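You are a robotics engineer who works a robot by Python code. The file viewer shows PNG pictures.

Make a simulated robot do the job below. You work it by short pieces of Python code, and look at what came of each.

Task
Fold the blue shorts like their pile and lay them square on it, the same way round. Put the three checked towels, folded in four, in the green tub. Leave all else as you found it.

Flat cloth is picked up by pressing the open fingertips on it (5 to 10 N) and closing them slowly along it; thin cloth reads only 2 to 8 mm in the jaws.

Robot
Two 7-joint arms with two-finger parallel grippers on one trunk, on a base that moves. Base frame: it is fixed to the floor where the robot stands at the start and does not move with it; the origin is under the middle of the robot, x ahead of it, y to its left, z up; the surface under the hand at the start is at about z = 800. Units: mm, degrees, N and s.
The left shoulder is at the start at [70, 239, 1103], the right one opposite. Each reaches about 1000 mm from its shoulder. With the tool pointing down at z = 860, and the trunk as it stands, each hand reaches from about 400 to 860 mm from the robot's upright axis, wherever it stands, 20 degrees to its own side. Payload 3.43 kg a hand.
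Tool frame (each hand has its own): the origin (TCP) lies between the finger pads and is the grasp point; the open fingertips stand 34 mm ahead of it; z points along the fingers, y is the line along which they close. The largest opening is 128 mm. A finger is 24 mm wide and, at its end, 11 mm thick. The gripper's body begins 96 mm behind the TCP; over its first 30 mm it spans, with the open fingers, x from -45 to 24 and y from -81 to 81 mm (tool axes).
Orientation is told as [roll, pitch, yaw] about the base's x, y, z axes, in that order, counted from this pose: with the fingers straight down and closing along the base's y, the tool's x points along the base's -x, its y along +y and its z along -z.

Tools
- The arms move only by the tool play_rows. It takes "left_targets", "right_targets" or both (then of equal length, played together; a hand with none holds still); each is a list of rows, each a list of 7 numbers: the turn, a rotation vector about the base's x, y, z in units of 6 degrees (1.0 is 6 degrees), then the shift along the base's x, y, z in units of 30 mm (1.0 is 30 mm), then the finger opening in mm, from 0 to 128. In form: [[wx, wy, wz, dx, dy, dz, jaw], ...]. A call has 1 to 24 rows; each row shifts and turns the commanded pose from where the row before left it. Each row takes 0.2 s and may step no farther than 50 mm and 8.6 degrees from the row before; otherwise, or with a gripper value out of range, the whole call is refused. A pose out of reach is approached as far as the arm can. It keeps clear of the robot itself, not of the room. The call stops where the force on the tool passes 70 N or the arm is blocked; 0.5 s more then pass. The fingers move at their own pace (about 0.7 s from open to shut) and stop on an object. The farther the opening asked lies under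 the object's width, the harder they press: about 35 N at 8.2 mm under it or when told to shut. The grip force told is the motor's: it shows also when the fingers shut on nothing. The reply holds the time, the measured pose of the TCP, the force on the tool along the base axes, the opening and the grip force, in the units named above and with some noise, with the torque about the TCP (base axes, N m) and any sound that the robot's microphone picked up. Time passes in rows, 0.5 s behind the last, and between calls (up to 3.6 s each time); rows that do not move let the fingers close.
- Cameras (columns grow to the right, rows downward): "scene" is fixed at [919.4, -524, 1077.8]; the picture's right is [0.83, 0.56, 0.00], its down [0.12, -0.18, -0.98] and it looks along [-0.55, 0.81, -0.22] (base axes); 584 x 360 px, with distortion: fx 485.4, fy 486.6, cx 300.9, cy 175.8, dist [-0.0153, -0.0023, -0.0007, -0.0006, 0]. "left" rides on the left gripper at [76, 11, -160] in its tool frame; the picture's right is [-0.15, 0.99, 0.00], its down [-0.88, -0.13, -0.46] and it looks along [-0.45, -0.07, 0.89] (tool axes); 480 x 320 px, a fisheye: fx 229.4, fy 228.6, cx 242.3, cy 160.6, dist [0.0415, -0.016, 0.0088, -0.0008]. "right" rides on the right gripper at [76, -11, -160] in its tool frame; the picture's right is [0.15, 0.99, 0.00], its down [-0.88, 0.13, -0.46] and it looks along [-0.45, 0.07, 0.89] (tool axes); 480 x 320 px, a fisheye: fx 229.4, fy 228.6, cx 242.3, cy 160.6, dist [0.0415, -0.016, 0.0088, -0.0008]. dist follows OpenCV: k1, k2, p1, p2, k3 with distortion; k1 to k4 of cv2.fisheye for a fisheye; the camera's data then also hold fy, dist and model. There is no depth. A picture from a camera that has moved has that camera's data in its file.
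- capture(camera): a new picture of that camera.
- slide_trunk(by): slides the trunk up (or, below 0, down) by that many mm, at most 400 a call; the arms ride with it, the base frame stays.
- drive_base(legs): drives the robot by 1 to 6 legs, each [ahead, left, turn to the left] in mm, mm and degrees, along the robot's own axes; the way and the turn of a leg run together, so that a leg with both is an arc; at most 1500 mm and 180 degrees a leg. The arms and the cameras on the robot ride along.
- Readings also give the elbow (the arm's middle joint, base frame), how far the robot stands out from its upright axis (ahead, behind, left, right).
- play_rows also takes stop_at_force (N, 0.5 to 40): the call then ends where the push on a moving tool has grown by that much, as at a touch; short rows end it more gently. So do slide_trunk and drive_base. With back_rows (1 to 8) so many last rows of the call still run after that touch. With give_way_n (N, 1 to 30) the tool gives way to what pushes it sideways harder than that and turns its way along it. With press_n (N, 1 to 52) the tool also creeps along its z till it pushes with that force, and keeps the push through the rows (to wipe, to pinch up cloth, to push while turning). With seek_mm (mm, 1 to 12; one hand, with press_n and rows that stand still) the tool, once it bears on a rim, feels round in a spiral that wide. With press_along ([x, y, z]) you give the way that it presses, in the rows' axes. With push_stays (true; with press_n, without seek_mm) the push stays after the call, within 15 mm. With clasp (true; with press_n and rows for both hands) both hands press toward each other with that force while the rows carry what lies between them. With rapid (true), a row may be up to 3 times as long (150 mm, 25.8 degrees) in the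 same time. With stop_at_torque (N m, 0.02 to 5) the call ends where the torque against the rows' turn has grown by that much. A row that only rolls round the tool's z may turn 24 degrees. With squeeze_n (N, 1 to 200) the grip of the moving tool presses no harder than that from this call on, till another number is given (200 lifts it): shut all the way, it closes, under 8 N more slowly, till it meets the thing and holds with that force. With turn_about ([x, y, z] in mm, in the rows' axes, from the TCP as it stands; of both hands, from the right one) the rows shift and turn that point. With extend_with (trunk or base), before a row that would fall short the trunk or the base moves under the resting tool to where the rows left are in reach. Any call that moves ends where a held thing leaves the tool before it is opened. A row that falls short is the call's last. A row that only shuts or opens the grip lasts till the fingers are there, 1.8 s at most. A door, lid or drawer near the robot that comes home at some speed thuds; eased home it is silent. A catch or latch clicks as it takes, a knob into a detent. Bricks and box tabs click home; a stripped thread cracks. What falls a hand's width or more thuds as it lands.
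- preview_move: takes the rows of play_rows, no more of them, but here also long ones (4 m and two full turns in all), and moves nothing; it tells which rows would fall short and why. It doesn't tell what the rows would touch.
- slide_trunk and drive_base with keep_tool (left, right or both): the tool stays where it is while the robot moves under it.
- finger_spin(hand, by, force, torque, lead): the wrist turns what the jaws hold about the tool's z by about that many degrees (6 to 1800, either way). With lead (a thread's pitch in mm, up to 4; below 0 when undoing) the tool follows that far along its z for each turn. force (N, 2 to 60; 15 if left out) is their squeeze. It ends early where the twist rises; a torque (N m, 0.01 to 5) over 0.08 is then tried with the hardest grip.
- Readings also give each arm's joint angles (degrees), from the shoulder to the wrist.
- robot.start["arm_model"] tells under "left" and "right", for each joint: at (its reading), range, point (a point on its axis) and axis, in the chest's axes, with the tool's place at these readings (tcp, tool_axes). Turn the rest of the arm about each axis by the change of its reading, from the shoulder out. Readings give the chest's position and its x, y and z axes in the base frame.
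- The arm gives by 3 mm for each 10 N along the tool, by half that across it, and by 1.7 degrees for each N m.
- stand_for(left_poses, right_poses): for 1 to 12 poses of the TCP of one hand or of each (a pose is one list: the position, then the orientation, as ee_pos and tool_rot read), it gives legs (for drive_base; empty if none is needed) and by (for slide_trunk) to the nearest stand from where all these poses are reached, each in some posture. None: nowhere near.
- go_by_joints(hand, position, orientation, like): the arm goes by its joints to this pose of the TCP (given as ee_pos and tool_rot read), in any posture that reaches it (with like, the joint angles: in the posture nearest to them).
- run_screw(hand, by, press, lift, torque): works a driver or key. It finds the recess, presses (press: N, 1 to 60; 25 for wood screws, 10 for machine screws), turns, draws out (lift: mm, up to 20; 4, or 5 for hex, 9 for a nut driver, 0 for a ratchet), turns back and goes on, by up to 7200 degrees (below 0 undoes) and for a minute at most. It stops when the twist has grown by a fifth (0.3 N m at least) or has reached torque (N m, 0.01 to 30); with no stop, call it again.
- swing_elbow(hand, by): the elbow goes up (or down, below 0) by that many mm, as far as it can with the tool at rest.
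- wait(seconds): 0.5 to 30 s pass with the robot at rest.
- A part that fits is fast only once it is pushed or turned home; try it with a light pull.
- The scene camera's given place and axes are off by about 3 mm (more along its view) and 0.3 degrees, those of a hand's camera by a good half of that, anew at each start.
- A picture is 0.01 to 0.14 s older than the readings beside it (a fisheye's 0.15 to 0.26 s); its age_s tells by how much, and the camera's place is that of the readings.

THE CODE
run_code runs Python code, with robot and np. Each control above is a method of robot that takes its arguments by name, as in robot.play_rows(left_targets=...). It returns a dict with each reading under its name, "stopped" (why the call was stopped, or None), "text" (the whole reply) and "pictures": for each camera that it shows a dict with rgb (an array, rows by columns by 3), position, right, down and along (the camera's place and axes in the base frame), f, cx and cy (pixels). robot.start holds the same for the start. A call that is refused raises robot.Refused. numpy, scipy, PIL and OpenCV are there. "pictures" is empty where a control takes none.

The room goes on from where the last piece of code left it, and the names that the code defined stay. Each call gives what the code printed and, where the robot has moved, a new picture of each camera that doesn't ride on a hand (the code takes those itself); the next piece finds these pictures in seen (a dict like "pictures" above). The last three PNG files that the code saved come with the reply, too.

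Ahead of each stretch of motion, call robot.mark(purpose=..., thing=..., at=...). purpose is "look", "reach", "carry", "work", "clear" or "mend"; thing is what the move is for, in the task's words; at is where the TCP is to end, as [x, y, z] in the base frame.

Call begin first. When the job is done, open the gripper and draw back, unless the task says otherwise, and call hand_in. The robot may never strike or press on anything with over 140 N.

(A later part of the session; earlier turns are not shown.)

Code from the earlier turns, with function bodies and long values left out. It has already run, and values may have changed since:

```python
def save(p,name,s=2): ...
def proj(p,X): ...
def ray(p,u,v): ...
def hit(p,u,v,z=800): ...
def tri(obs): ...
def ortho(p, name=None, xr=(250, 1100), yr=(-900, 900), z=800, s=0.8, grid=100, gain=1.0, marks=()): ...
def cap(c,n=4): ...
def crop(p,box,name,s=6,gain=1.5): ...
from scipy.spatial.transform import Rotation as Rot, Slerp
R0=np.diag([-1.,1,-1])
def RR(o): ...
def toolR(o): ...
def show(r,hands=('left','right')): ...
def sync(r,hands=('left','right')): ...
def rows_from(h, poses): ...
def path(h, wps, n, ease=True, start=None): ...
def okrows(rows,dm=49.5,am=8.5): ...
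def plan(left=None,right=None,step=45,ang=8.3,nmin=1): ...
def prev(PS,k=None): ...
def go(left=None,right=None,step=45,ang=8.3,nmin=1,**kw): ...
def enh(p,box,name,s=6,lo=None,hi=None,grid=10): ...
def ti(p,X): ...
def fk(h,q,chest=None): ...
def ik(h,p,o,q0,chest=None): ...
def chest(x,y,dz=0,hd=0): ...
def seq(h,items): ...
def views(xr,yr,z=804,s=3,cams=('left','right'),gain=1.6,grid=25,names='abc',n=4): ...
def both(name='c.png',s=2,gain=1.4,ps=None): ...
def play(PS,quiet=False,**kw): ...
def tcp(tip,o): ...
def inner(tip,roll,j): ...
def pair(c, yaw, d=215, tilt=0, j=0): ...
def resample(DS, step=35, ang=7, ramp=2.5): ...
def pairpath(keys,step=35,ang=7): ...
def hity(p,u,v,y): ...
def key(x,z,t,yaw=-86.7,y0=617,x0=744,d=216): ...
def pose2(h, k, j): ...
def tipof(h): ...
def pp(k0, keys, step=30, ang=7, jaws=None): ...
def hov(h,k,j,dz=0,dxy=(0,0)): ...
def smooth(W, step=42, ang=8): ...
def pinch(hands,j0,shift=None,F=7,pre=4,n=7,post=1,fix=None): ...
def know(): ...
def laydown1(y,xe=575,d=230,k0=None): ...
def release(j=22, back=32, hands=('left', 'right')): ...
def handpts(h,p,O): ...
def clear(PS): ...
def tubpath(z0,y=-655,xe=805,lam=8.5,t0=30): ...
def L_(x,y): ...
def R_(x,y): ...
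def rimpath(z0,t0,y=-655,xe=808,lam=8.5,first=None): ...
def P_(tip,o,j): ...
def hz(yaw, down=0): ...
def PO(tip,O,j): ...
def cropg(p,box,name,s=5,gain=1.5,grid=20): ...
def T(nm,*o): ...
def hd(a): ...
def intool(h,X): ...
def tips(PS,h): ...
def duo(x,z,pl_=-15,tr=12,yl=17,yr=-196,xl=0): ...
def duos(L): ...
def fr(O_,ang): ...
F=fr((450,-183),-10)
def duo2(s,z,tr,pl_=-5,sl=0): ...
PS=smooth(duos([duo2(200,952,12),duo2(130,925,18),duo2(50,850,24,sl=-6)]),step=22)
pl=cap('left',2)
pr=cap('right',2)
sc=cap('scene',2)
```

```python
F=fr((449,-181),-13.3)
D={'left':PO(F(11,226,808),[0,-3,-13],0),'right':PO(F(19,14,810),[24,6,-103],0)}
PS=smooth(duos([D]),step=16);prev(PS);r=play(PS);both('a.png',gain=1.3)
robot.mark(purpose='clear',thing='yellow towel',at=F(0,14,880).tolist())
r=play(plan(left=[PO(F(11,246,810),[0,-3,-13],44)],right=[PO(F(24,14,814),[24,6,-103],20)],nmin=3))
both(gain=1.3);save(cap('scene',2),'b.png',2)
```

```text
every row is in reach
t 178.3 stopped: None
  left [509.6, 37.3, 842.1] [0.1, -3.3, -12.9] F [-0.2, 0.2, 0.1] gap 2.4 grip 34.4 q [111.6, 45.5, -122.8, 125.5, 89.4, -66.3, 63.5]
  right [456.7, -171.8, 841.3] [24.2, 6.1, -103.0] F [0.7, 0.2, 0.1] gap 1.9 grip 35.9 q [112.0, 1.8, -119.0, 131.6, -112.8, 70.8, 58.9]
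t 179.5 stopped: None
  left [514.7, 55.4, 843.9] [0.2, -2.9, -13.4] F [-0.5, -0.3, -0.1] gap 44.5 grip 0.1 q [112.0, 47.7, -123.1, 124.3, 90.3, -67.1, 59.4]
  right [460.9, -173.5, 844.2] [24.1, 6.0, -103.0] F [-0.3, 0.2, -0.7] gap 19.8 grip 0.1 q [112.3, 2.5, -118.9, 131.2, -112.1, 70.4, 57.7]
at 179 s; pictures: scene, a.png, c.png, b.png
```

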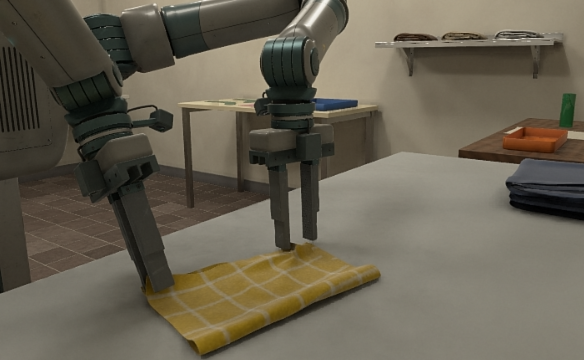

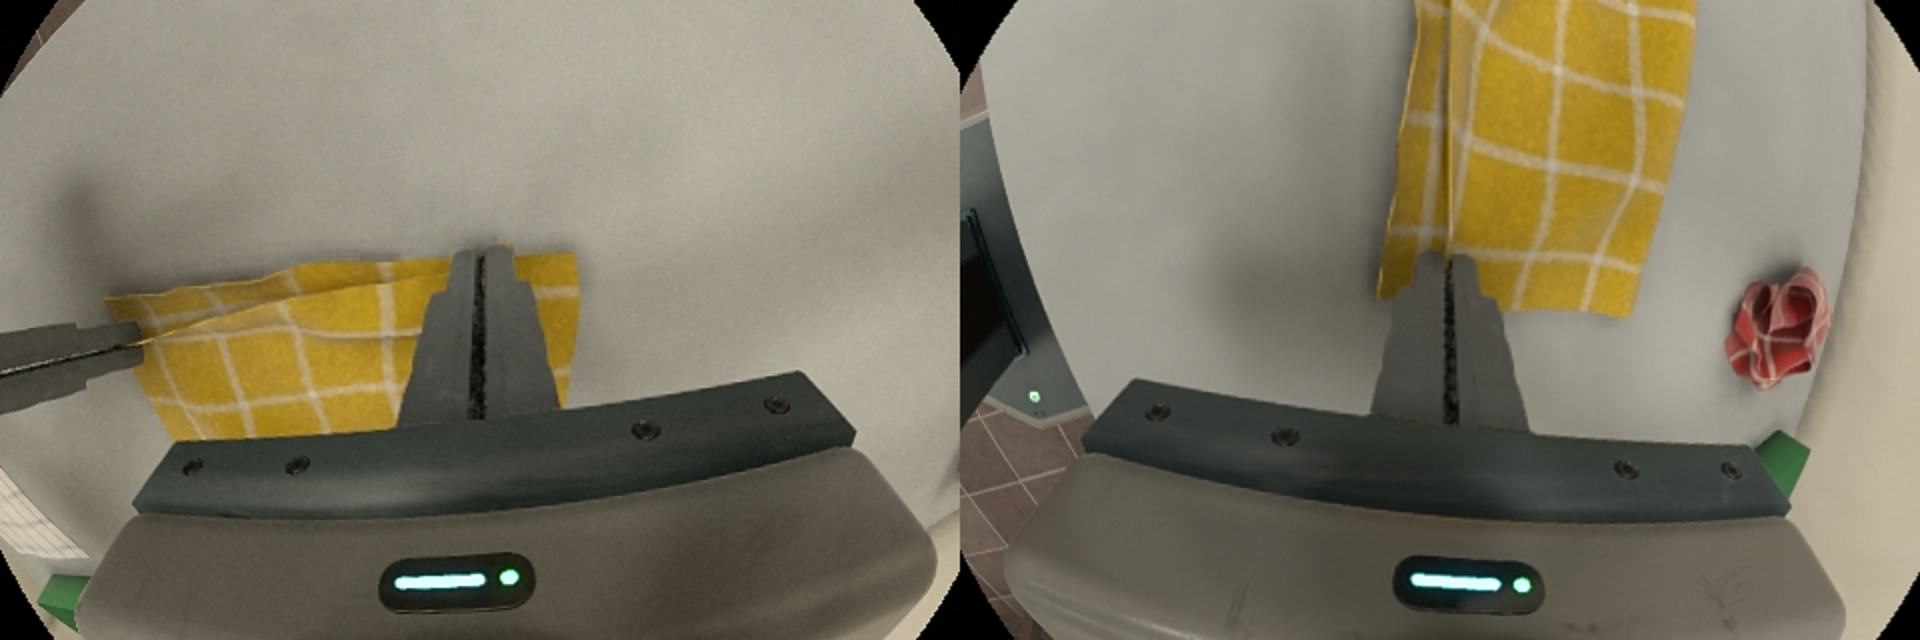

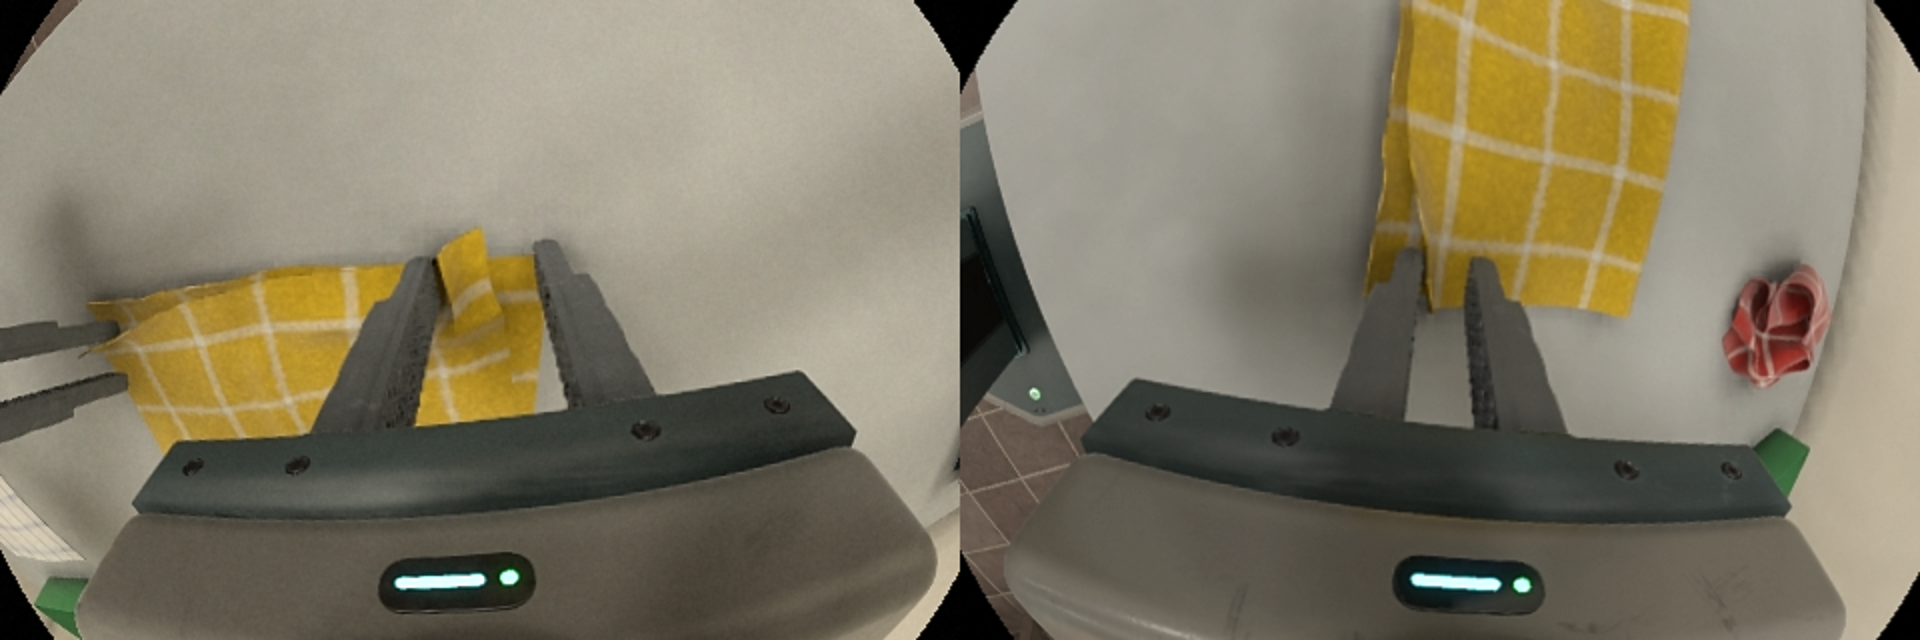

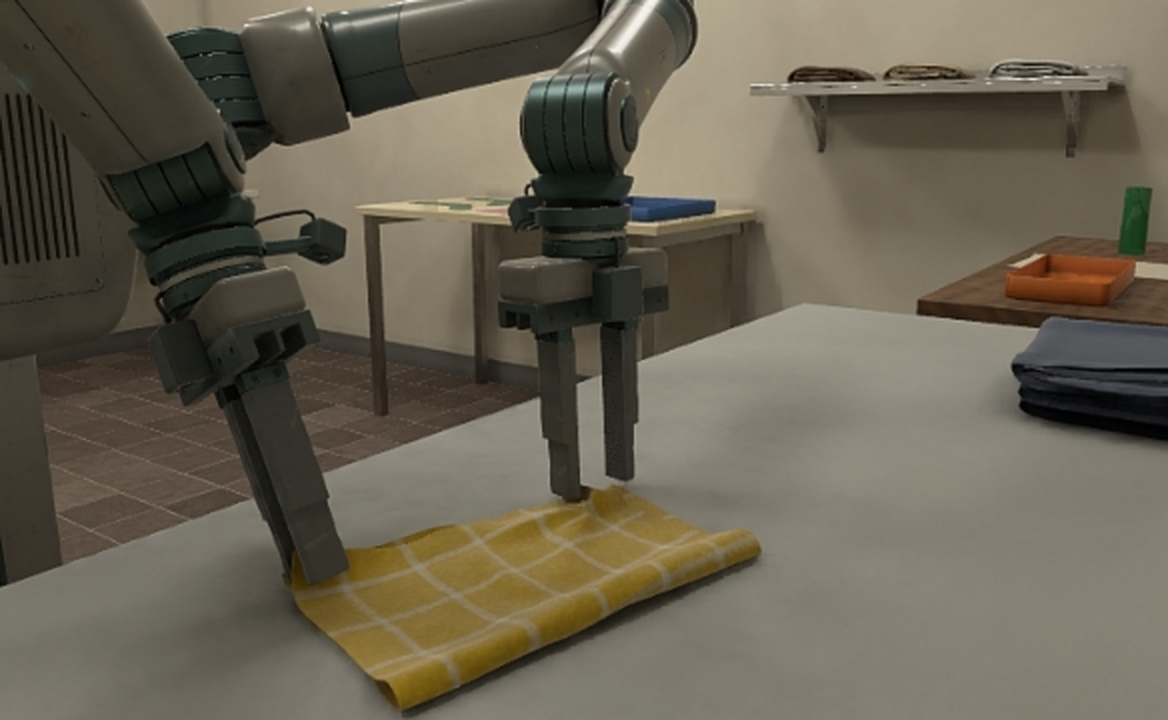

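```python
k2=[*F(88,134,808),-13.3,0,122,8.5]
W={'left':[PO(F(12,265,808),[0,-3,-13],44),PO(F(12,296,809),[0,-3,-13],44)],'right':[PO(F(8,14,822),[22,6,-103],24),PO(F(-4,10,850),[18,6,-100],30)]}
PS=smooth(W,step=16);r=play(PS)
robot.mark(purpose='reach',thing='yellow towel, both ends of the second fold line',at=F(88,134,840).tolist())
km=[*F(60,134,885),-60,4,230,7]
W={h:[pose2(h,km,50),hov(h,k2,64,70)] for h in('left','right')}
PS=smooth(W);clear(PS);prev(PS);r=play(PS)
pl=cap('left');pr=cap('right')
ortho(pl,'a.png',xr=(420,720),yr=(-250,110),z=804,s=3,gain=1.3,grid=25,marks=[tipof('left'),tipof('right')])
ortho(pr,'b.png',xr=(420,720),yr=(-250,110),z=804,s=3,gain=1.3,grid=25,marks=[tipof('left'),tipof('right')])
save(cap('scene'),'c.png',2)
```

```text
t 181.1 stopped: None
  left [527.6, 104.9, 842.6] [-0.1, -2.8, -12.9] F [-0.1, -0.1, 0.2] gap 44.5 grip 0.0 q [113.0, 53.4, -124.7, 121.1, 91.4, -67.8, 50.8]
  right [437.3, -171.4, 882.4] [18.0, 6.1, -100.2] F [0.2, 0.3, -0.7] gap 29.9 grip 0.0 q [116.2, 6.2, -113.7, 132.8, -102.4, 66.3, 49.6]
hand clearance [139, 119, 107, 110, 122, 123, 122, 116, 104, 89, 71, 52, 38, 31]
every row is in reach
t 184.4 stopped: None
  left [500.6, -55.3, 912.0] [-0.3, -8.7, -13.1] F [-0.4, 0.4, -0.2] gap 63.4 grip 0.1 q [117.3, 35.1, -115.9, 129.0, 92.9, -66.8, 76.8]
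  right [630.0, -86.2, 911.4] [-0.1, 8.9, -13.0] F [0.7, -0.2, -0.1] gap 64.2 grip 0.0 q [100.9, -1.5, -101.8, 67.1, -66.6, 84.9, -101.3]
at 184 s; pictures: scene, a.png, b.png, c.png
```

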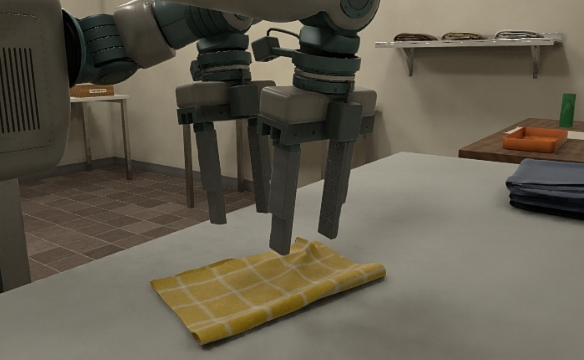

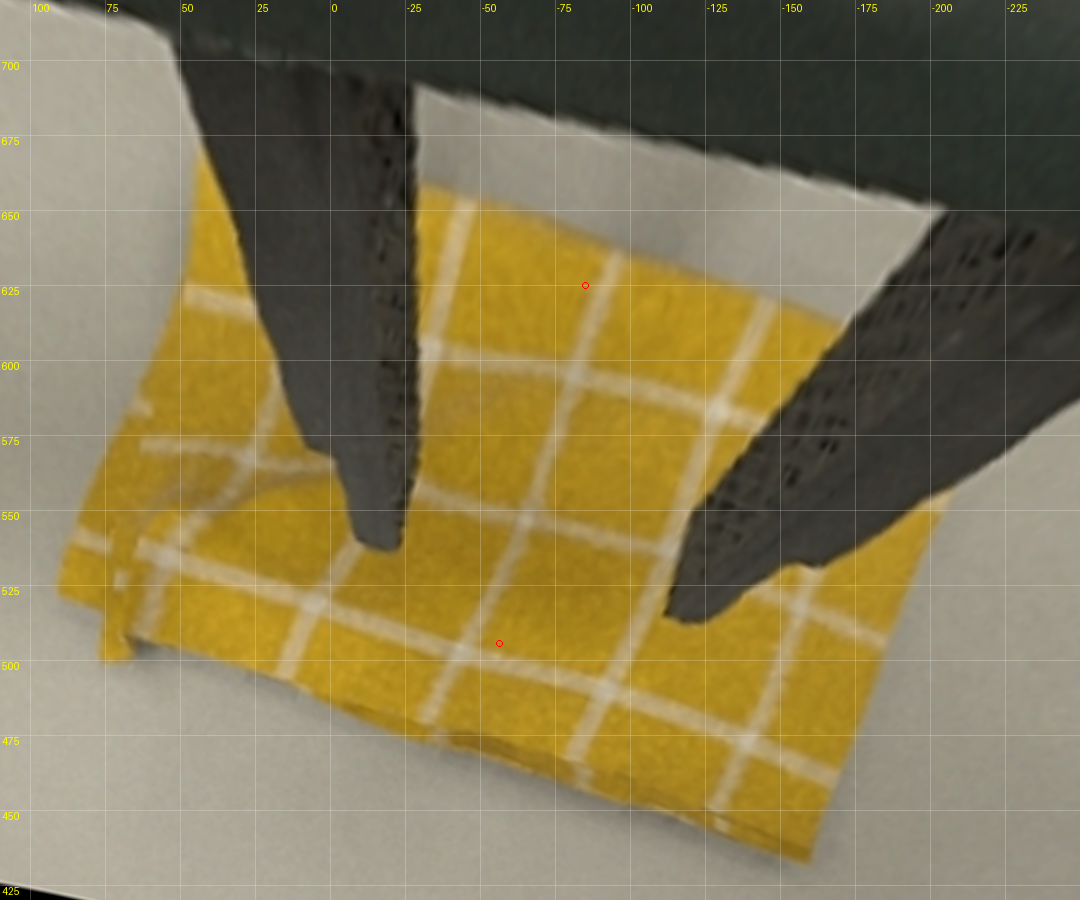

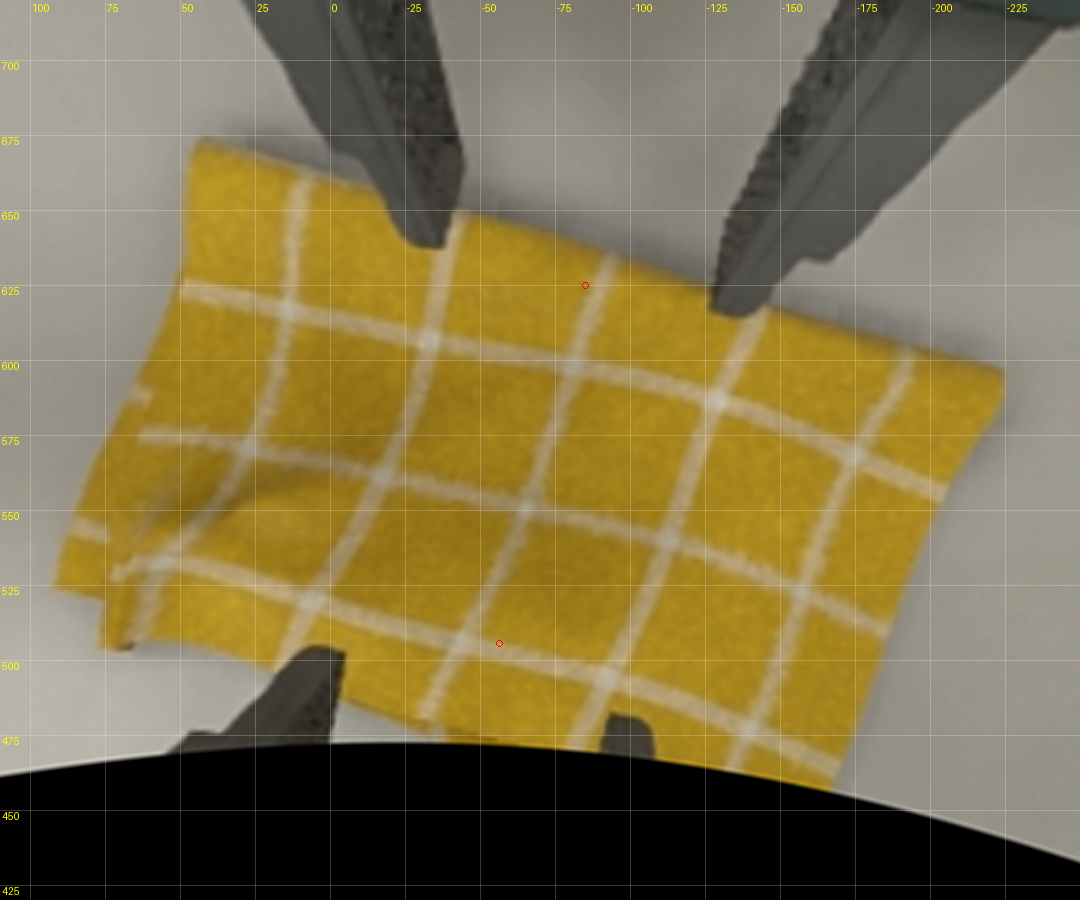

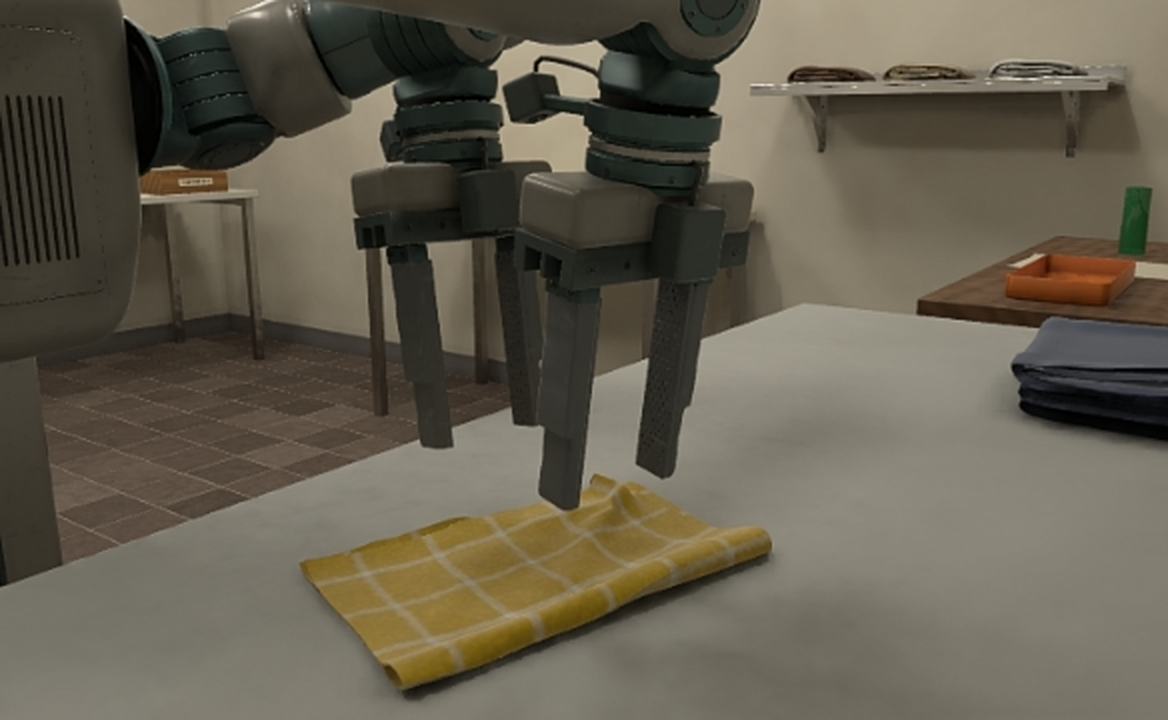

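```python
LB={'b':5.5}
def pose2(h,k,j):
    x,y,z,yaw,t,d,lam=k;s=-1 if h=='left' else 1
    u=hd(yaw);b=LB['b']*min(1,lam/8.5)
    O=Rot.from_euler('z',yaw,degrees=True)*Rot.from_euler('x',t,degrees=True)*Rot.from_euler('y',s*lam+b,degrees=True)
    tip=np.array([x,y,z])+s*u*d/2
    return (tip-34*(O.as_matrix()@R0)[:,2],O,j)
c=np.array([476,-35,0])+hd(-19)*(31+58)
k2=[c[0],c[1],809,-19,0,116,8.5]
PS=smooth({h:[pose2(h,k2,64)] for h in('left','right')},step=30);clear(PS);prev(PS);r=play(PS)
both('a.png',gain=1.2)
r=pinch(('left','right'),64,F=10,pre=5,n=11,fix={'left':[0,0,-3],'right':[0,0,-1]})
pl=cap('left');pr=cap('right');both(gain=1.2,ps=(pl,pr));crop(pl,(170,80,310,200),'b.png',7,1.4)
```

```text
hand clearance [33, 30, 27, 25]
every row is in reach
t 185.7 stopped: None
  left [503.7, -44.2, 843.2] [0.0, -2.8, -19.0] F [-0.4, 0.2, 0.2] gap 63.4 grip 0.0 q [110.4, 34.1, -120.1, 124.8, 90.9, -64.6, 67.5]
  right [621.6, -85.8, 841.9] [-0.1, 13.5, -19.2] F [1.3, 0.6, 0.7] gap 64.2 grip 0.1 q [94.5, -0.9, -103.3, 66.5, -67.0, 80.9, -97.1]
t 194.2 stopped: None
  left [504.1, -45.2, 836.8] [0.1, -2.9, -19.3] F [0.0, 0.6, 9.9] gap 6.6 grip 7.3 q [109.4, 34.0, -120.1, 124.4, 90.0, -64.5, 67.4]
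  right [620.1, -84.4, 837.6] [0.2, 13.4, -19.3] F [1.6, 0.8, 9.6] gap 6.9 grip 6.4 q [94.0, -1.0, -103.3, 66.5, -67.4, 80.4, -96.8]
at 194 s; pictures: scene, a.png, c.png, b.png
```

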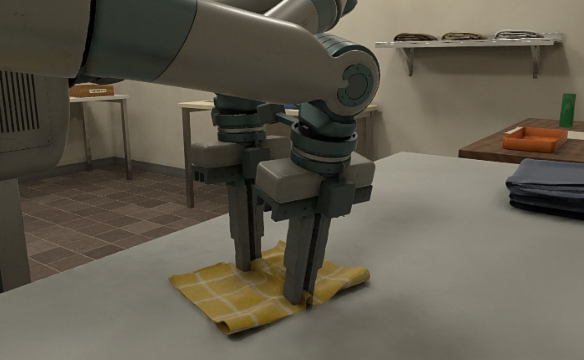

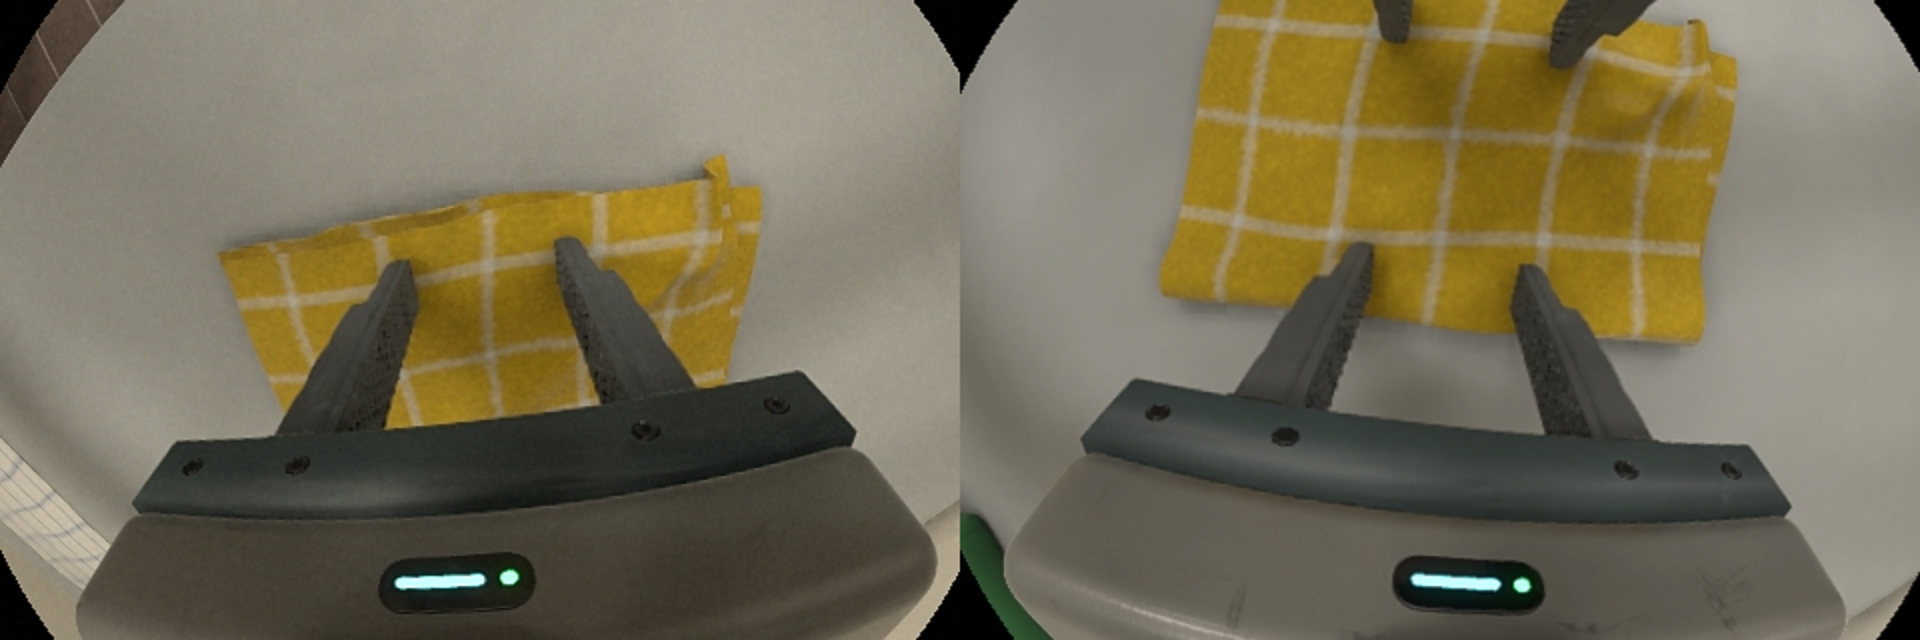

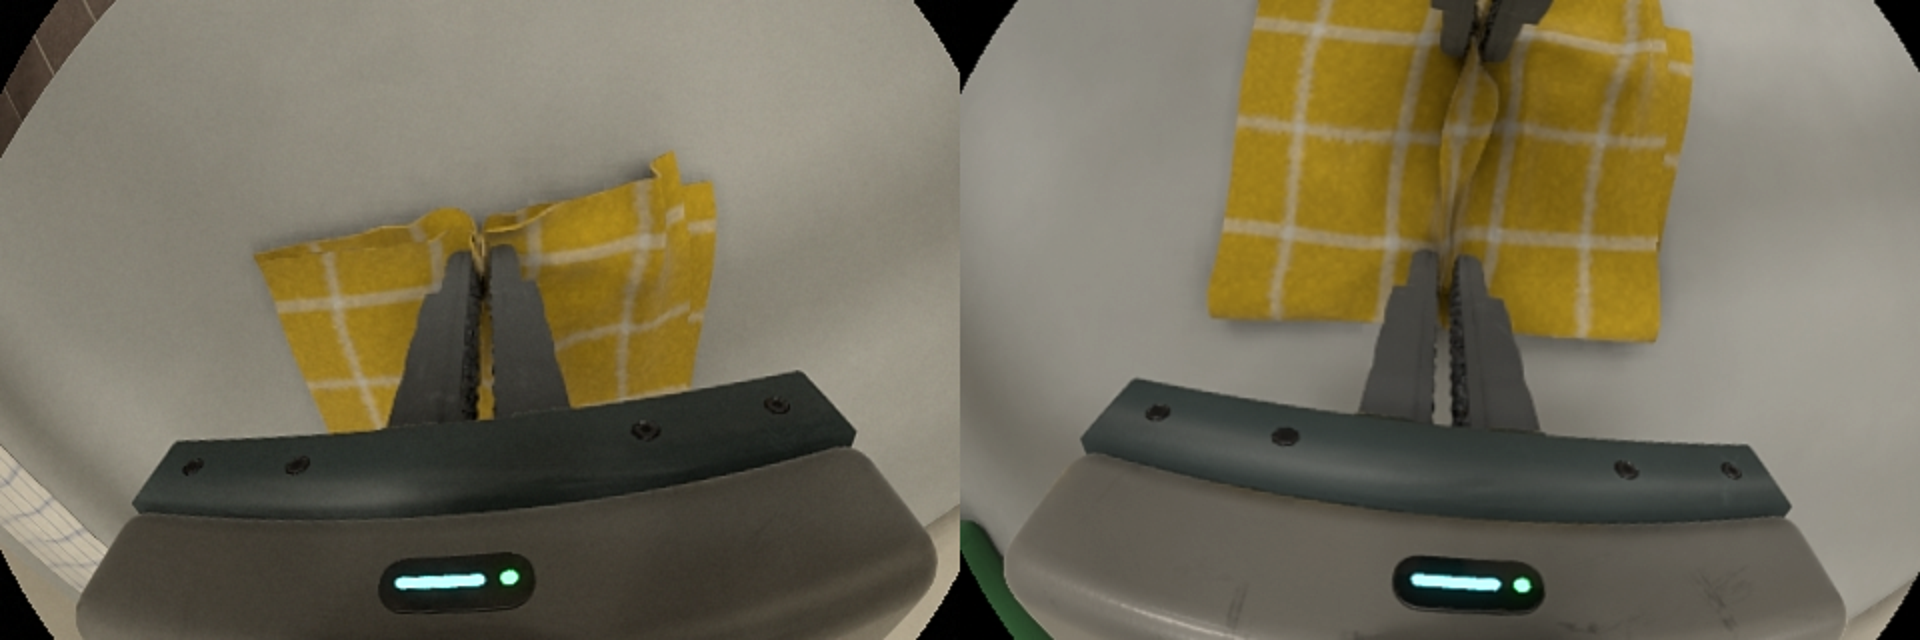

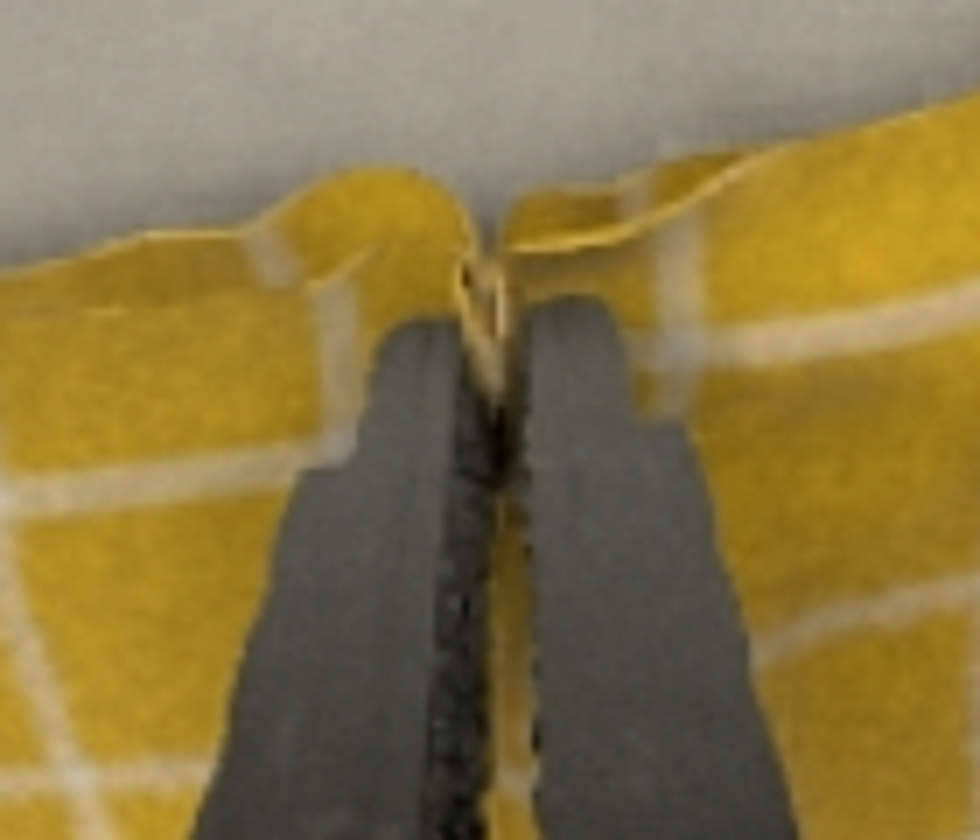

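```python
robot.mark(purpose='carry',thing='yellow towel, folded in four, into the green tub',at=[785,-655,845])
k0=know();k0[6]=8.5;d2=k0[5]
PS=pp(k0,[[570,-75,900,-22,0,d2,8.5],[640,-240,1000,-90,36,d2,8.5]],step=28,ang=7);clear(PS);prev(PS);r=play(PS)
both(gain=1.2);save(cap('scene',2),'b.png',2)
```

```text
hand clearance [19, 20, 20, 21, 22, 22, 22, 22, 22, 22, 22, 22, 22, 22, 22, 22, 22]
every row is in reach
!! off right 6.2
t 199.0 stopped: None
  left [620.7, -181.6, 1023.5] [36.0, -2.6, -91.5] F [0.2, 0.5, -0.6] gap 4.0 grip 35.2 q [121.8, 18.6, -109.3, 116.0, 76.1, -70.5, 10.6]
  right [621.2, -305.5, 1020.6] [36.6, 11.5, -81.5] F [1.1, 2.6, -0.6] gap 4.2 grip 34.4 q [119.0, 39.6, -108.5, 124.0, -107.2, 60.2, -2.5]
at 199 s; pictures: scene, c.png, b.png
```

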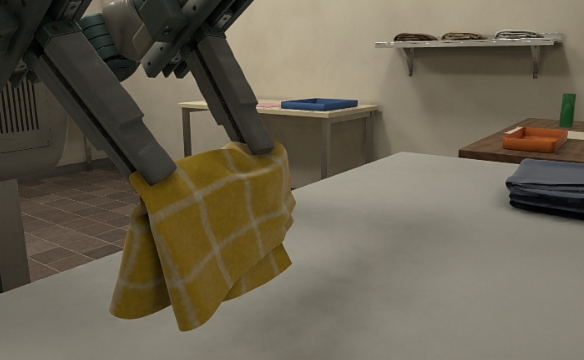

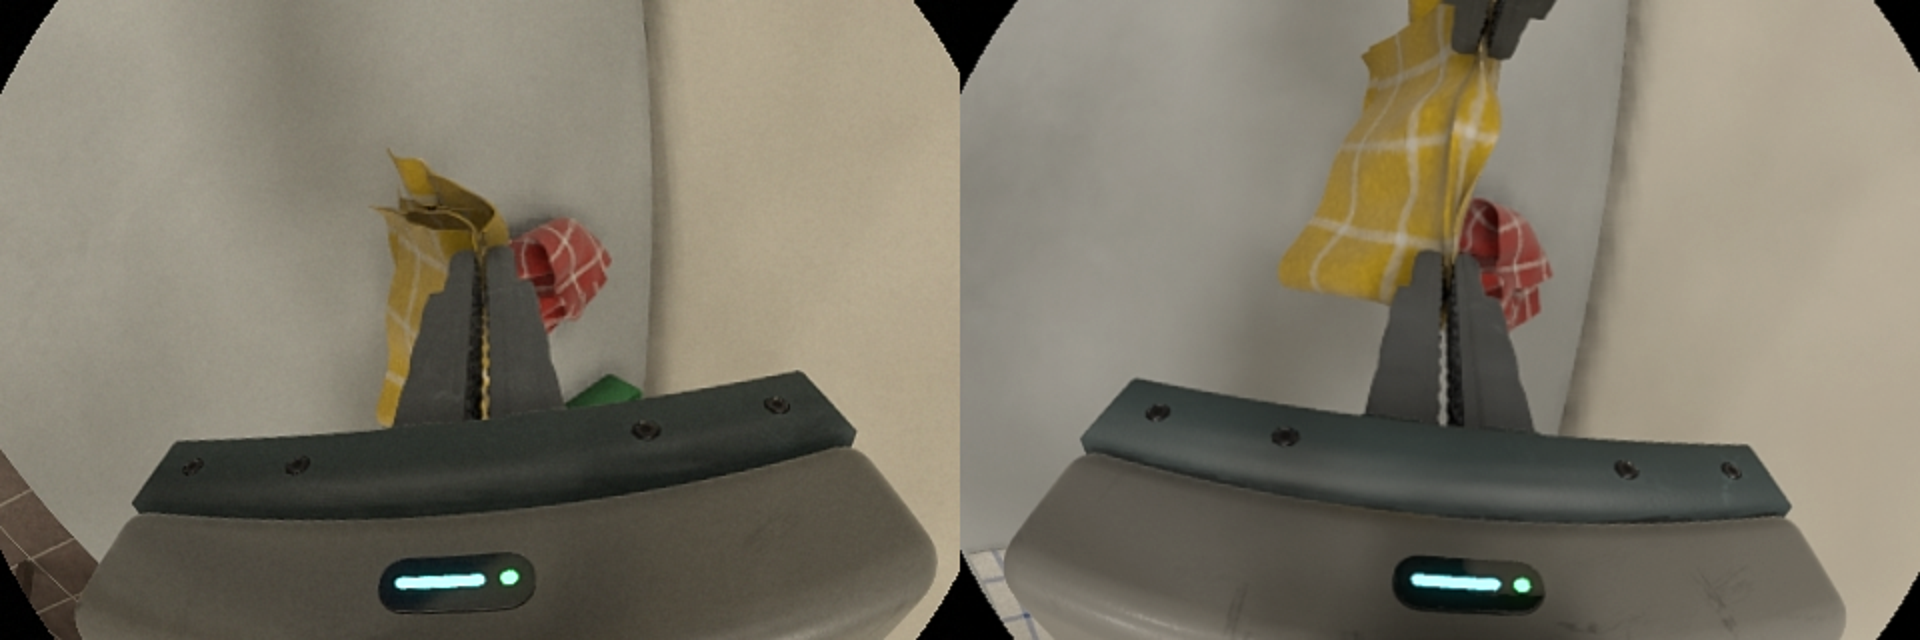

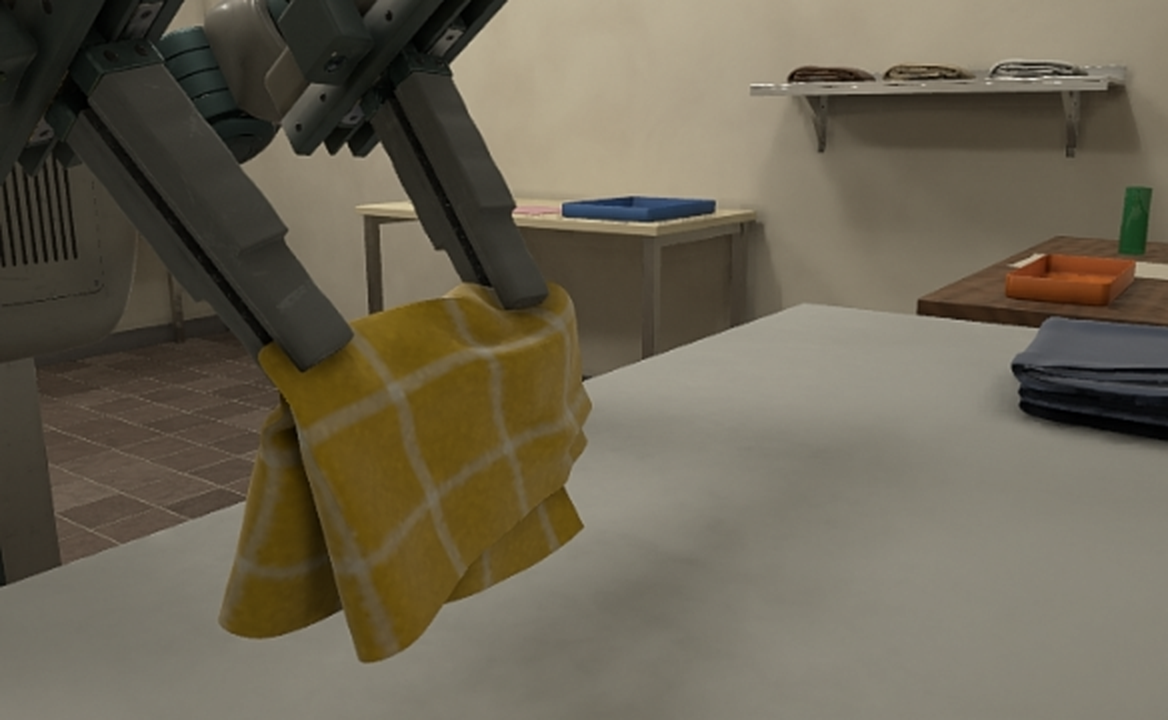

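```python
r=robot.drive_base(legs=[[45,-368,0]]);sync(r);show(r);print(r['robot x, y, heading'])
def rimpath(z0,t0,y=-655,xe=812,lam=8.5,first=None):
    k0=know();k0[3]=-90;k0[4]=t0;k0[6]=lam;d=k0[5]
    K=(first or [])+[[965,y,1000,-90,52,d,lam],[1012,y,985,-90,55,d,lam],[1008,y,940,-90,55,d,lam],[960,y,902,-90,53,d,lam],[900,y,874,-90,48,d,lam],[855,y,max(840,z0+28),-90,44,d,lam],[xe,y,z0+15,-90,41,d,lam]]
    return pp(k0,K,step=26,ang=6)
PS=rimpath(804,36);print(len(PS['left']));clear(PS);pv=prev(PS)
if 'every row' in pv['text']:
    r=play(PS)
pl=cap('left',4);pr=cap('right',4);both(ps=(pl,pr),gain=1.3)
ortho(pr,'b.png',xr=(700,1000),yr=(-820,-490),z=812,s=2.6,gain=1.4,grid=25)
```

```text
t 202.1 stopped: None
  left [666.1, -544.8, 1022.9] [36.0, -2.6, -91.2] F [0.5, 0.2, -0.3] gap 4.0 grip 35.4 q [121.8, 18.6, -109.3, 116.1, 76.1, -70.5, 10.7]
  right [667.0, -668.8, 1020.5] [36.6, 11.5, -81.3] F [0.5, 2.5, -0.7] gap 4.2 grip 35.0 q [119.0, 39.6, -108.5, 124.1, -107.2, 60.2, -2.5]
[49.8, -558.6, 0.1]
25
hand clearance [24, 24, 23, 23, 23, 23, 23, 23, 23, 23, 23, 23, 23, 23, 23, 23, 23, 23, 23, 23, 23, 23, 23, 23, 23]
every row is in reach
t 208.9 stopped: None
  left [789.1, -595.7, 844.6] [41.3, -2.1, -92.2] F [0.3, 0.3, -0.2] gap 4.0 grip 35.2 q [100.3, 7.9, -117.4, 93.3, 52.7, -61.5, 11.5]
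  right [790.1, -719.8, 844.2] [42.3, 10.4, -80.6] F [0.9, 2.0, 0.3] gap 4.2 grip 35.1 q [94.4, 40.8, -110.1, 106.1, -133.3, 46.9, -7.8]
at 209 s; pictures: scene, c.png, b.png
```

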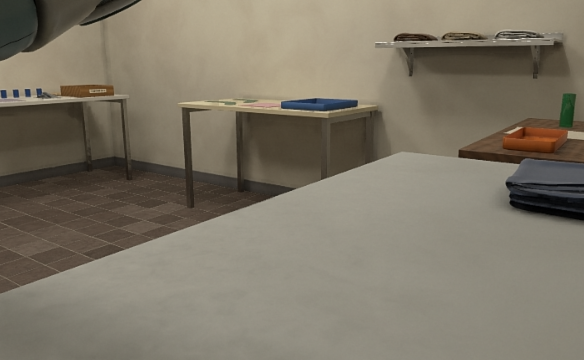

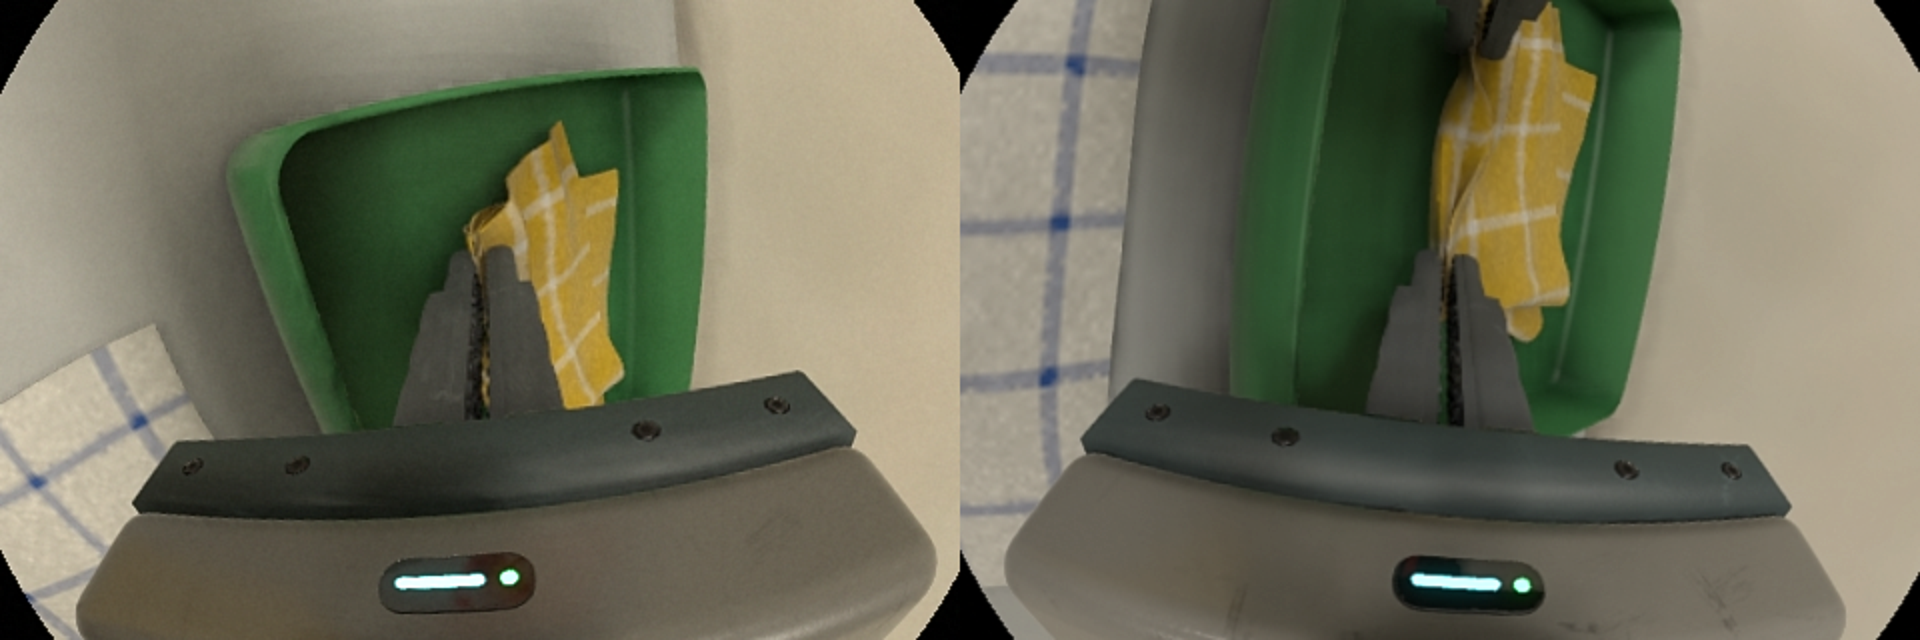

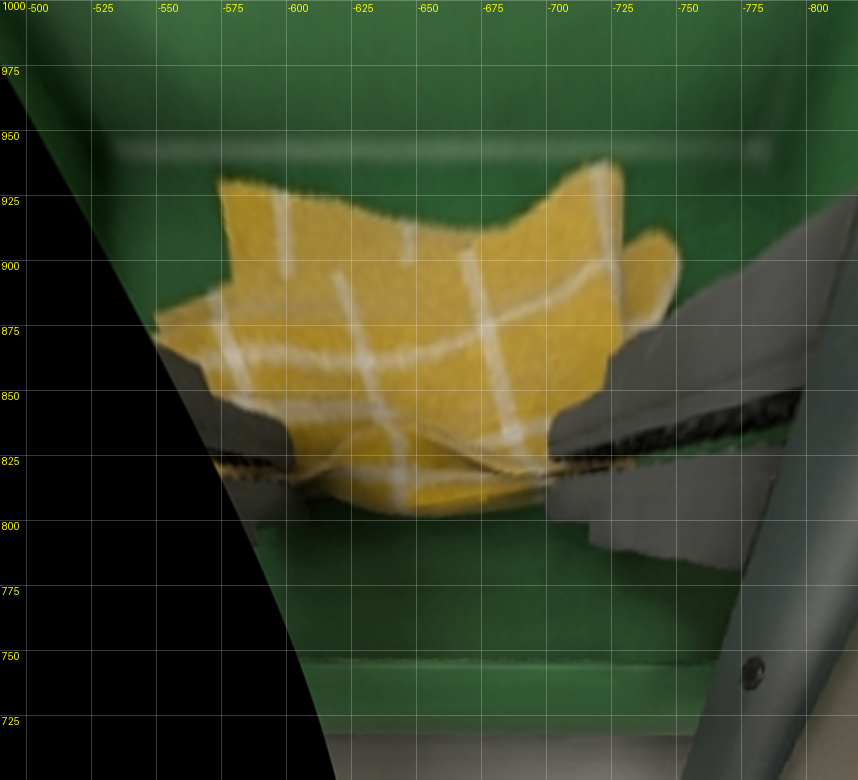

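```python
robot.mark(purpose='clear',thing='yellow towel in the tub',at=[760,-600,930])
W=release(j=22,back=24)
r=play(plan(left=W['left'][:1],right=W['right'][:1],nmin=2),quiet=True)
W={'left':[P_([776,-596,852],[40,-2,-92],28),P_([770,-585,910],[28,0,-90],36),P_([775,-570,950],[18,0,-90],44)],
   'right':[P_([776,-716,852],[40,10,-82],28),P_([755,-730,915],[28,8,-85],36),P_([720,-770,960],[14,0,-88],44)]}
PS=smooth(W,step=30);clear(PS);prev(PS);r=play(PS)
pl=cap('left',8);pr=cap('right',8);both(ps=(pl,pr),gain=1.3)
ortho(pl,'a.png',xr=(740,1000),yr=(-780,-490),z=810,s=3.4,gain=1.6,grid=25)
ortho(pr,'b.png',xr=(740,1000),yr=(-780,-490),z=810,s=3.4,gain=1.6,grid=25)
```

```text
hand clearance [22, 23, 22, 22, 25, 33, 47, 55]
every row is in reach
t 212.2 stopped: None
  left [765.2, -569.8, 982.8] [17.8, -0.2, -89.9] F [0.1, 0.7, -0.4] gap 44.0 grip 0.1 q [110.7, 10.0, -106.2, 81.0, 95.3, -74.7, -20.2]
  right [712.1, -770.7, 993.2] [14.1, 0.2, -87.7] F [0.6, 0.5, -1.2] gap 44.2 grip 0.2 q [116.3, 39.0, -109.6, 101.5, -82.8, 75.9, -31.8]
at 212 s; pictures: scene, c.png, a.png, b.png
```

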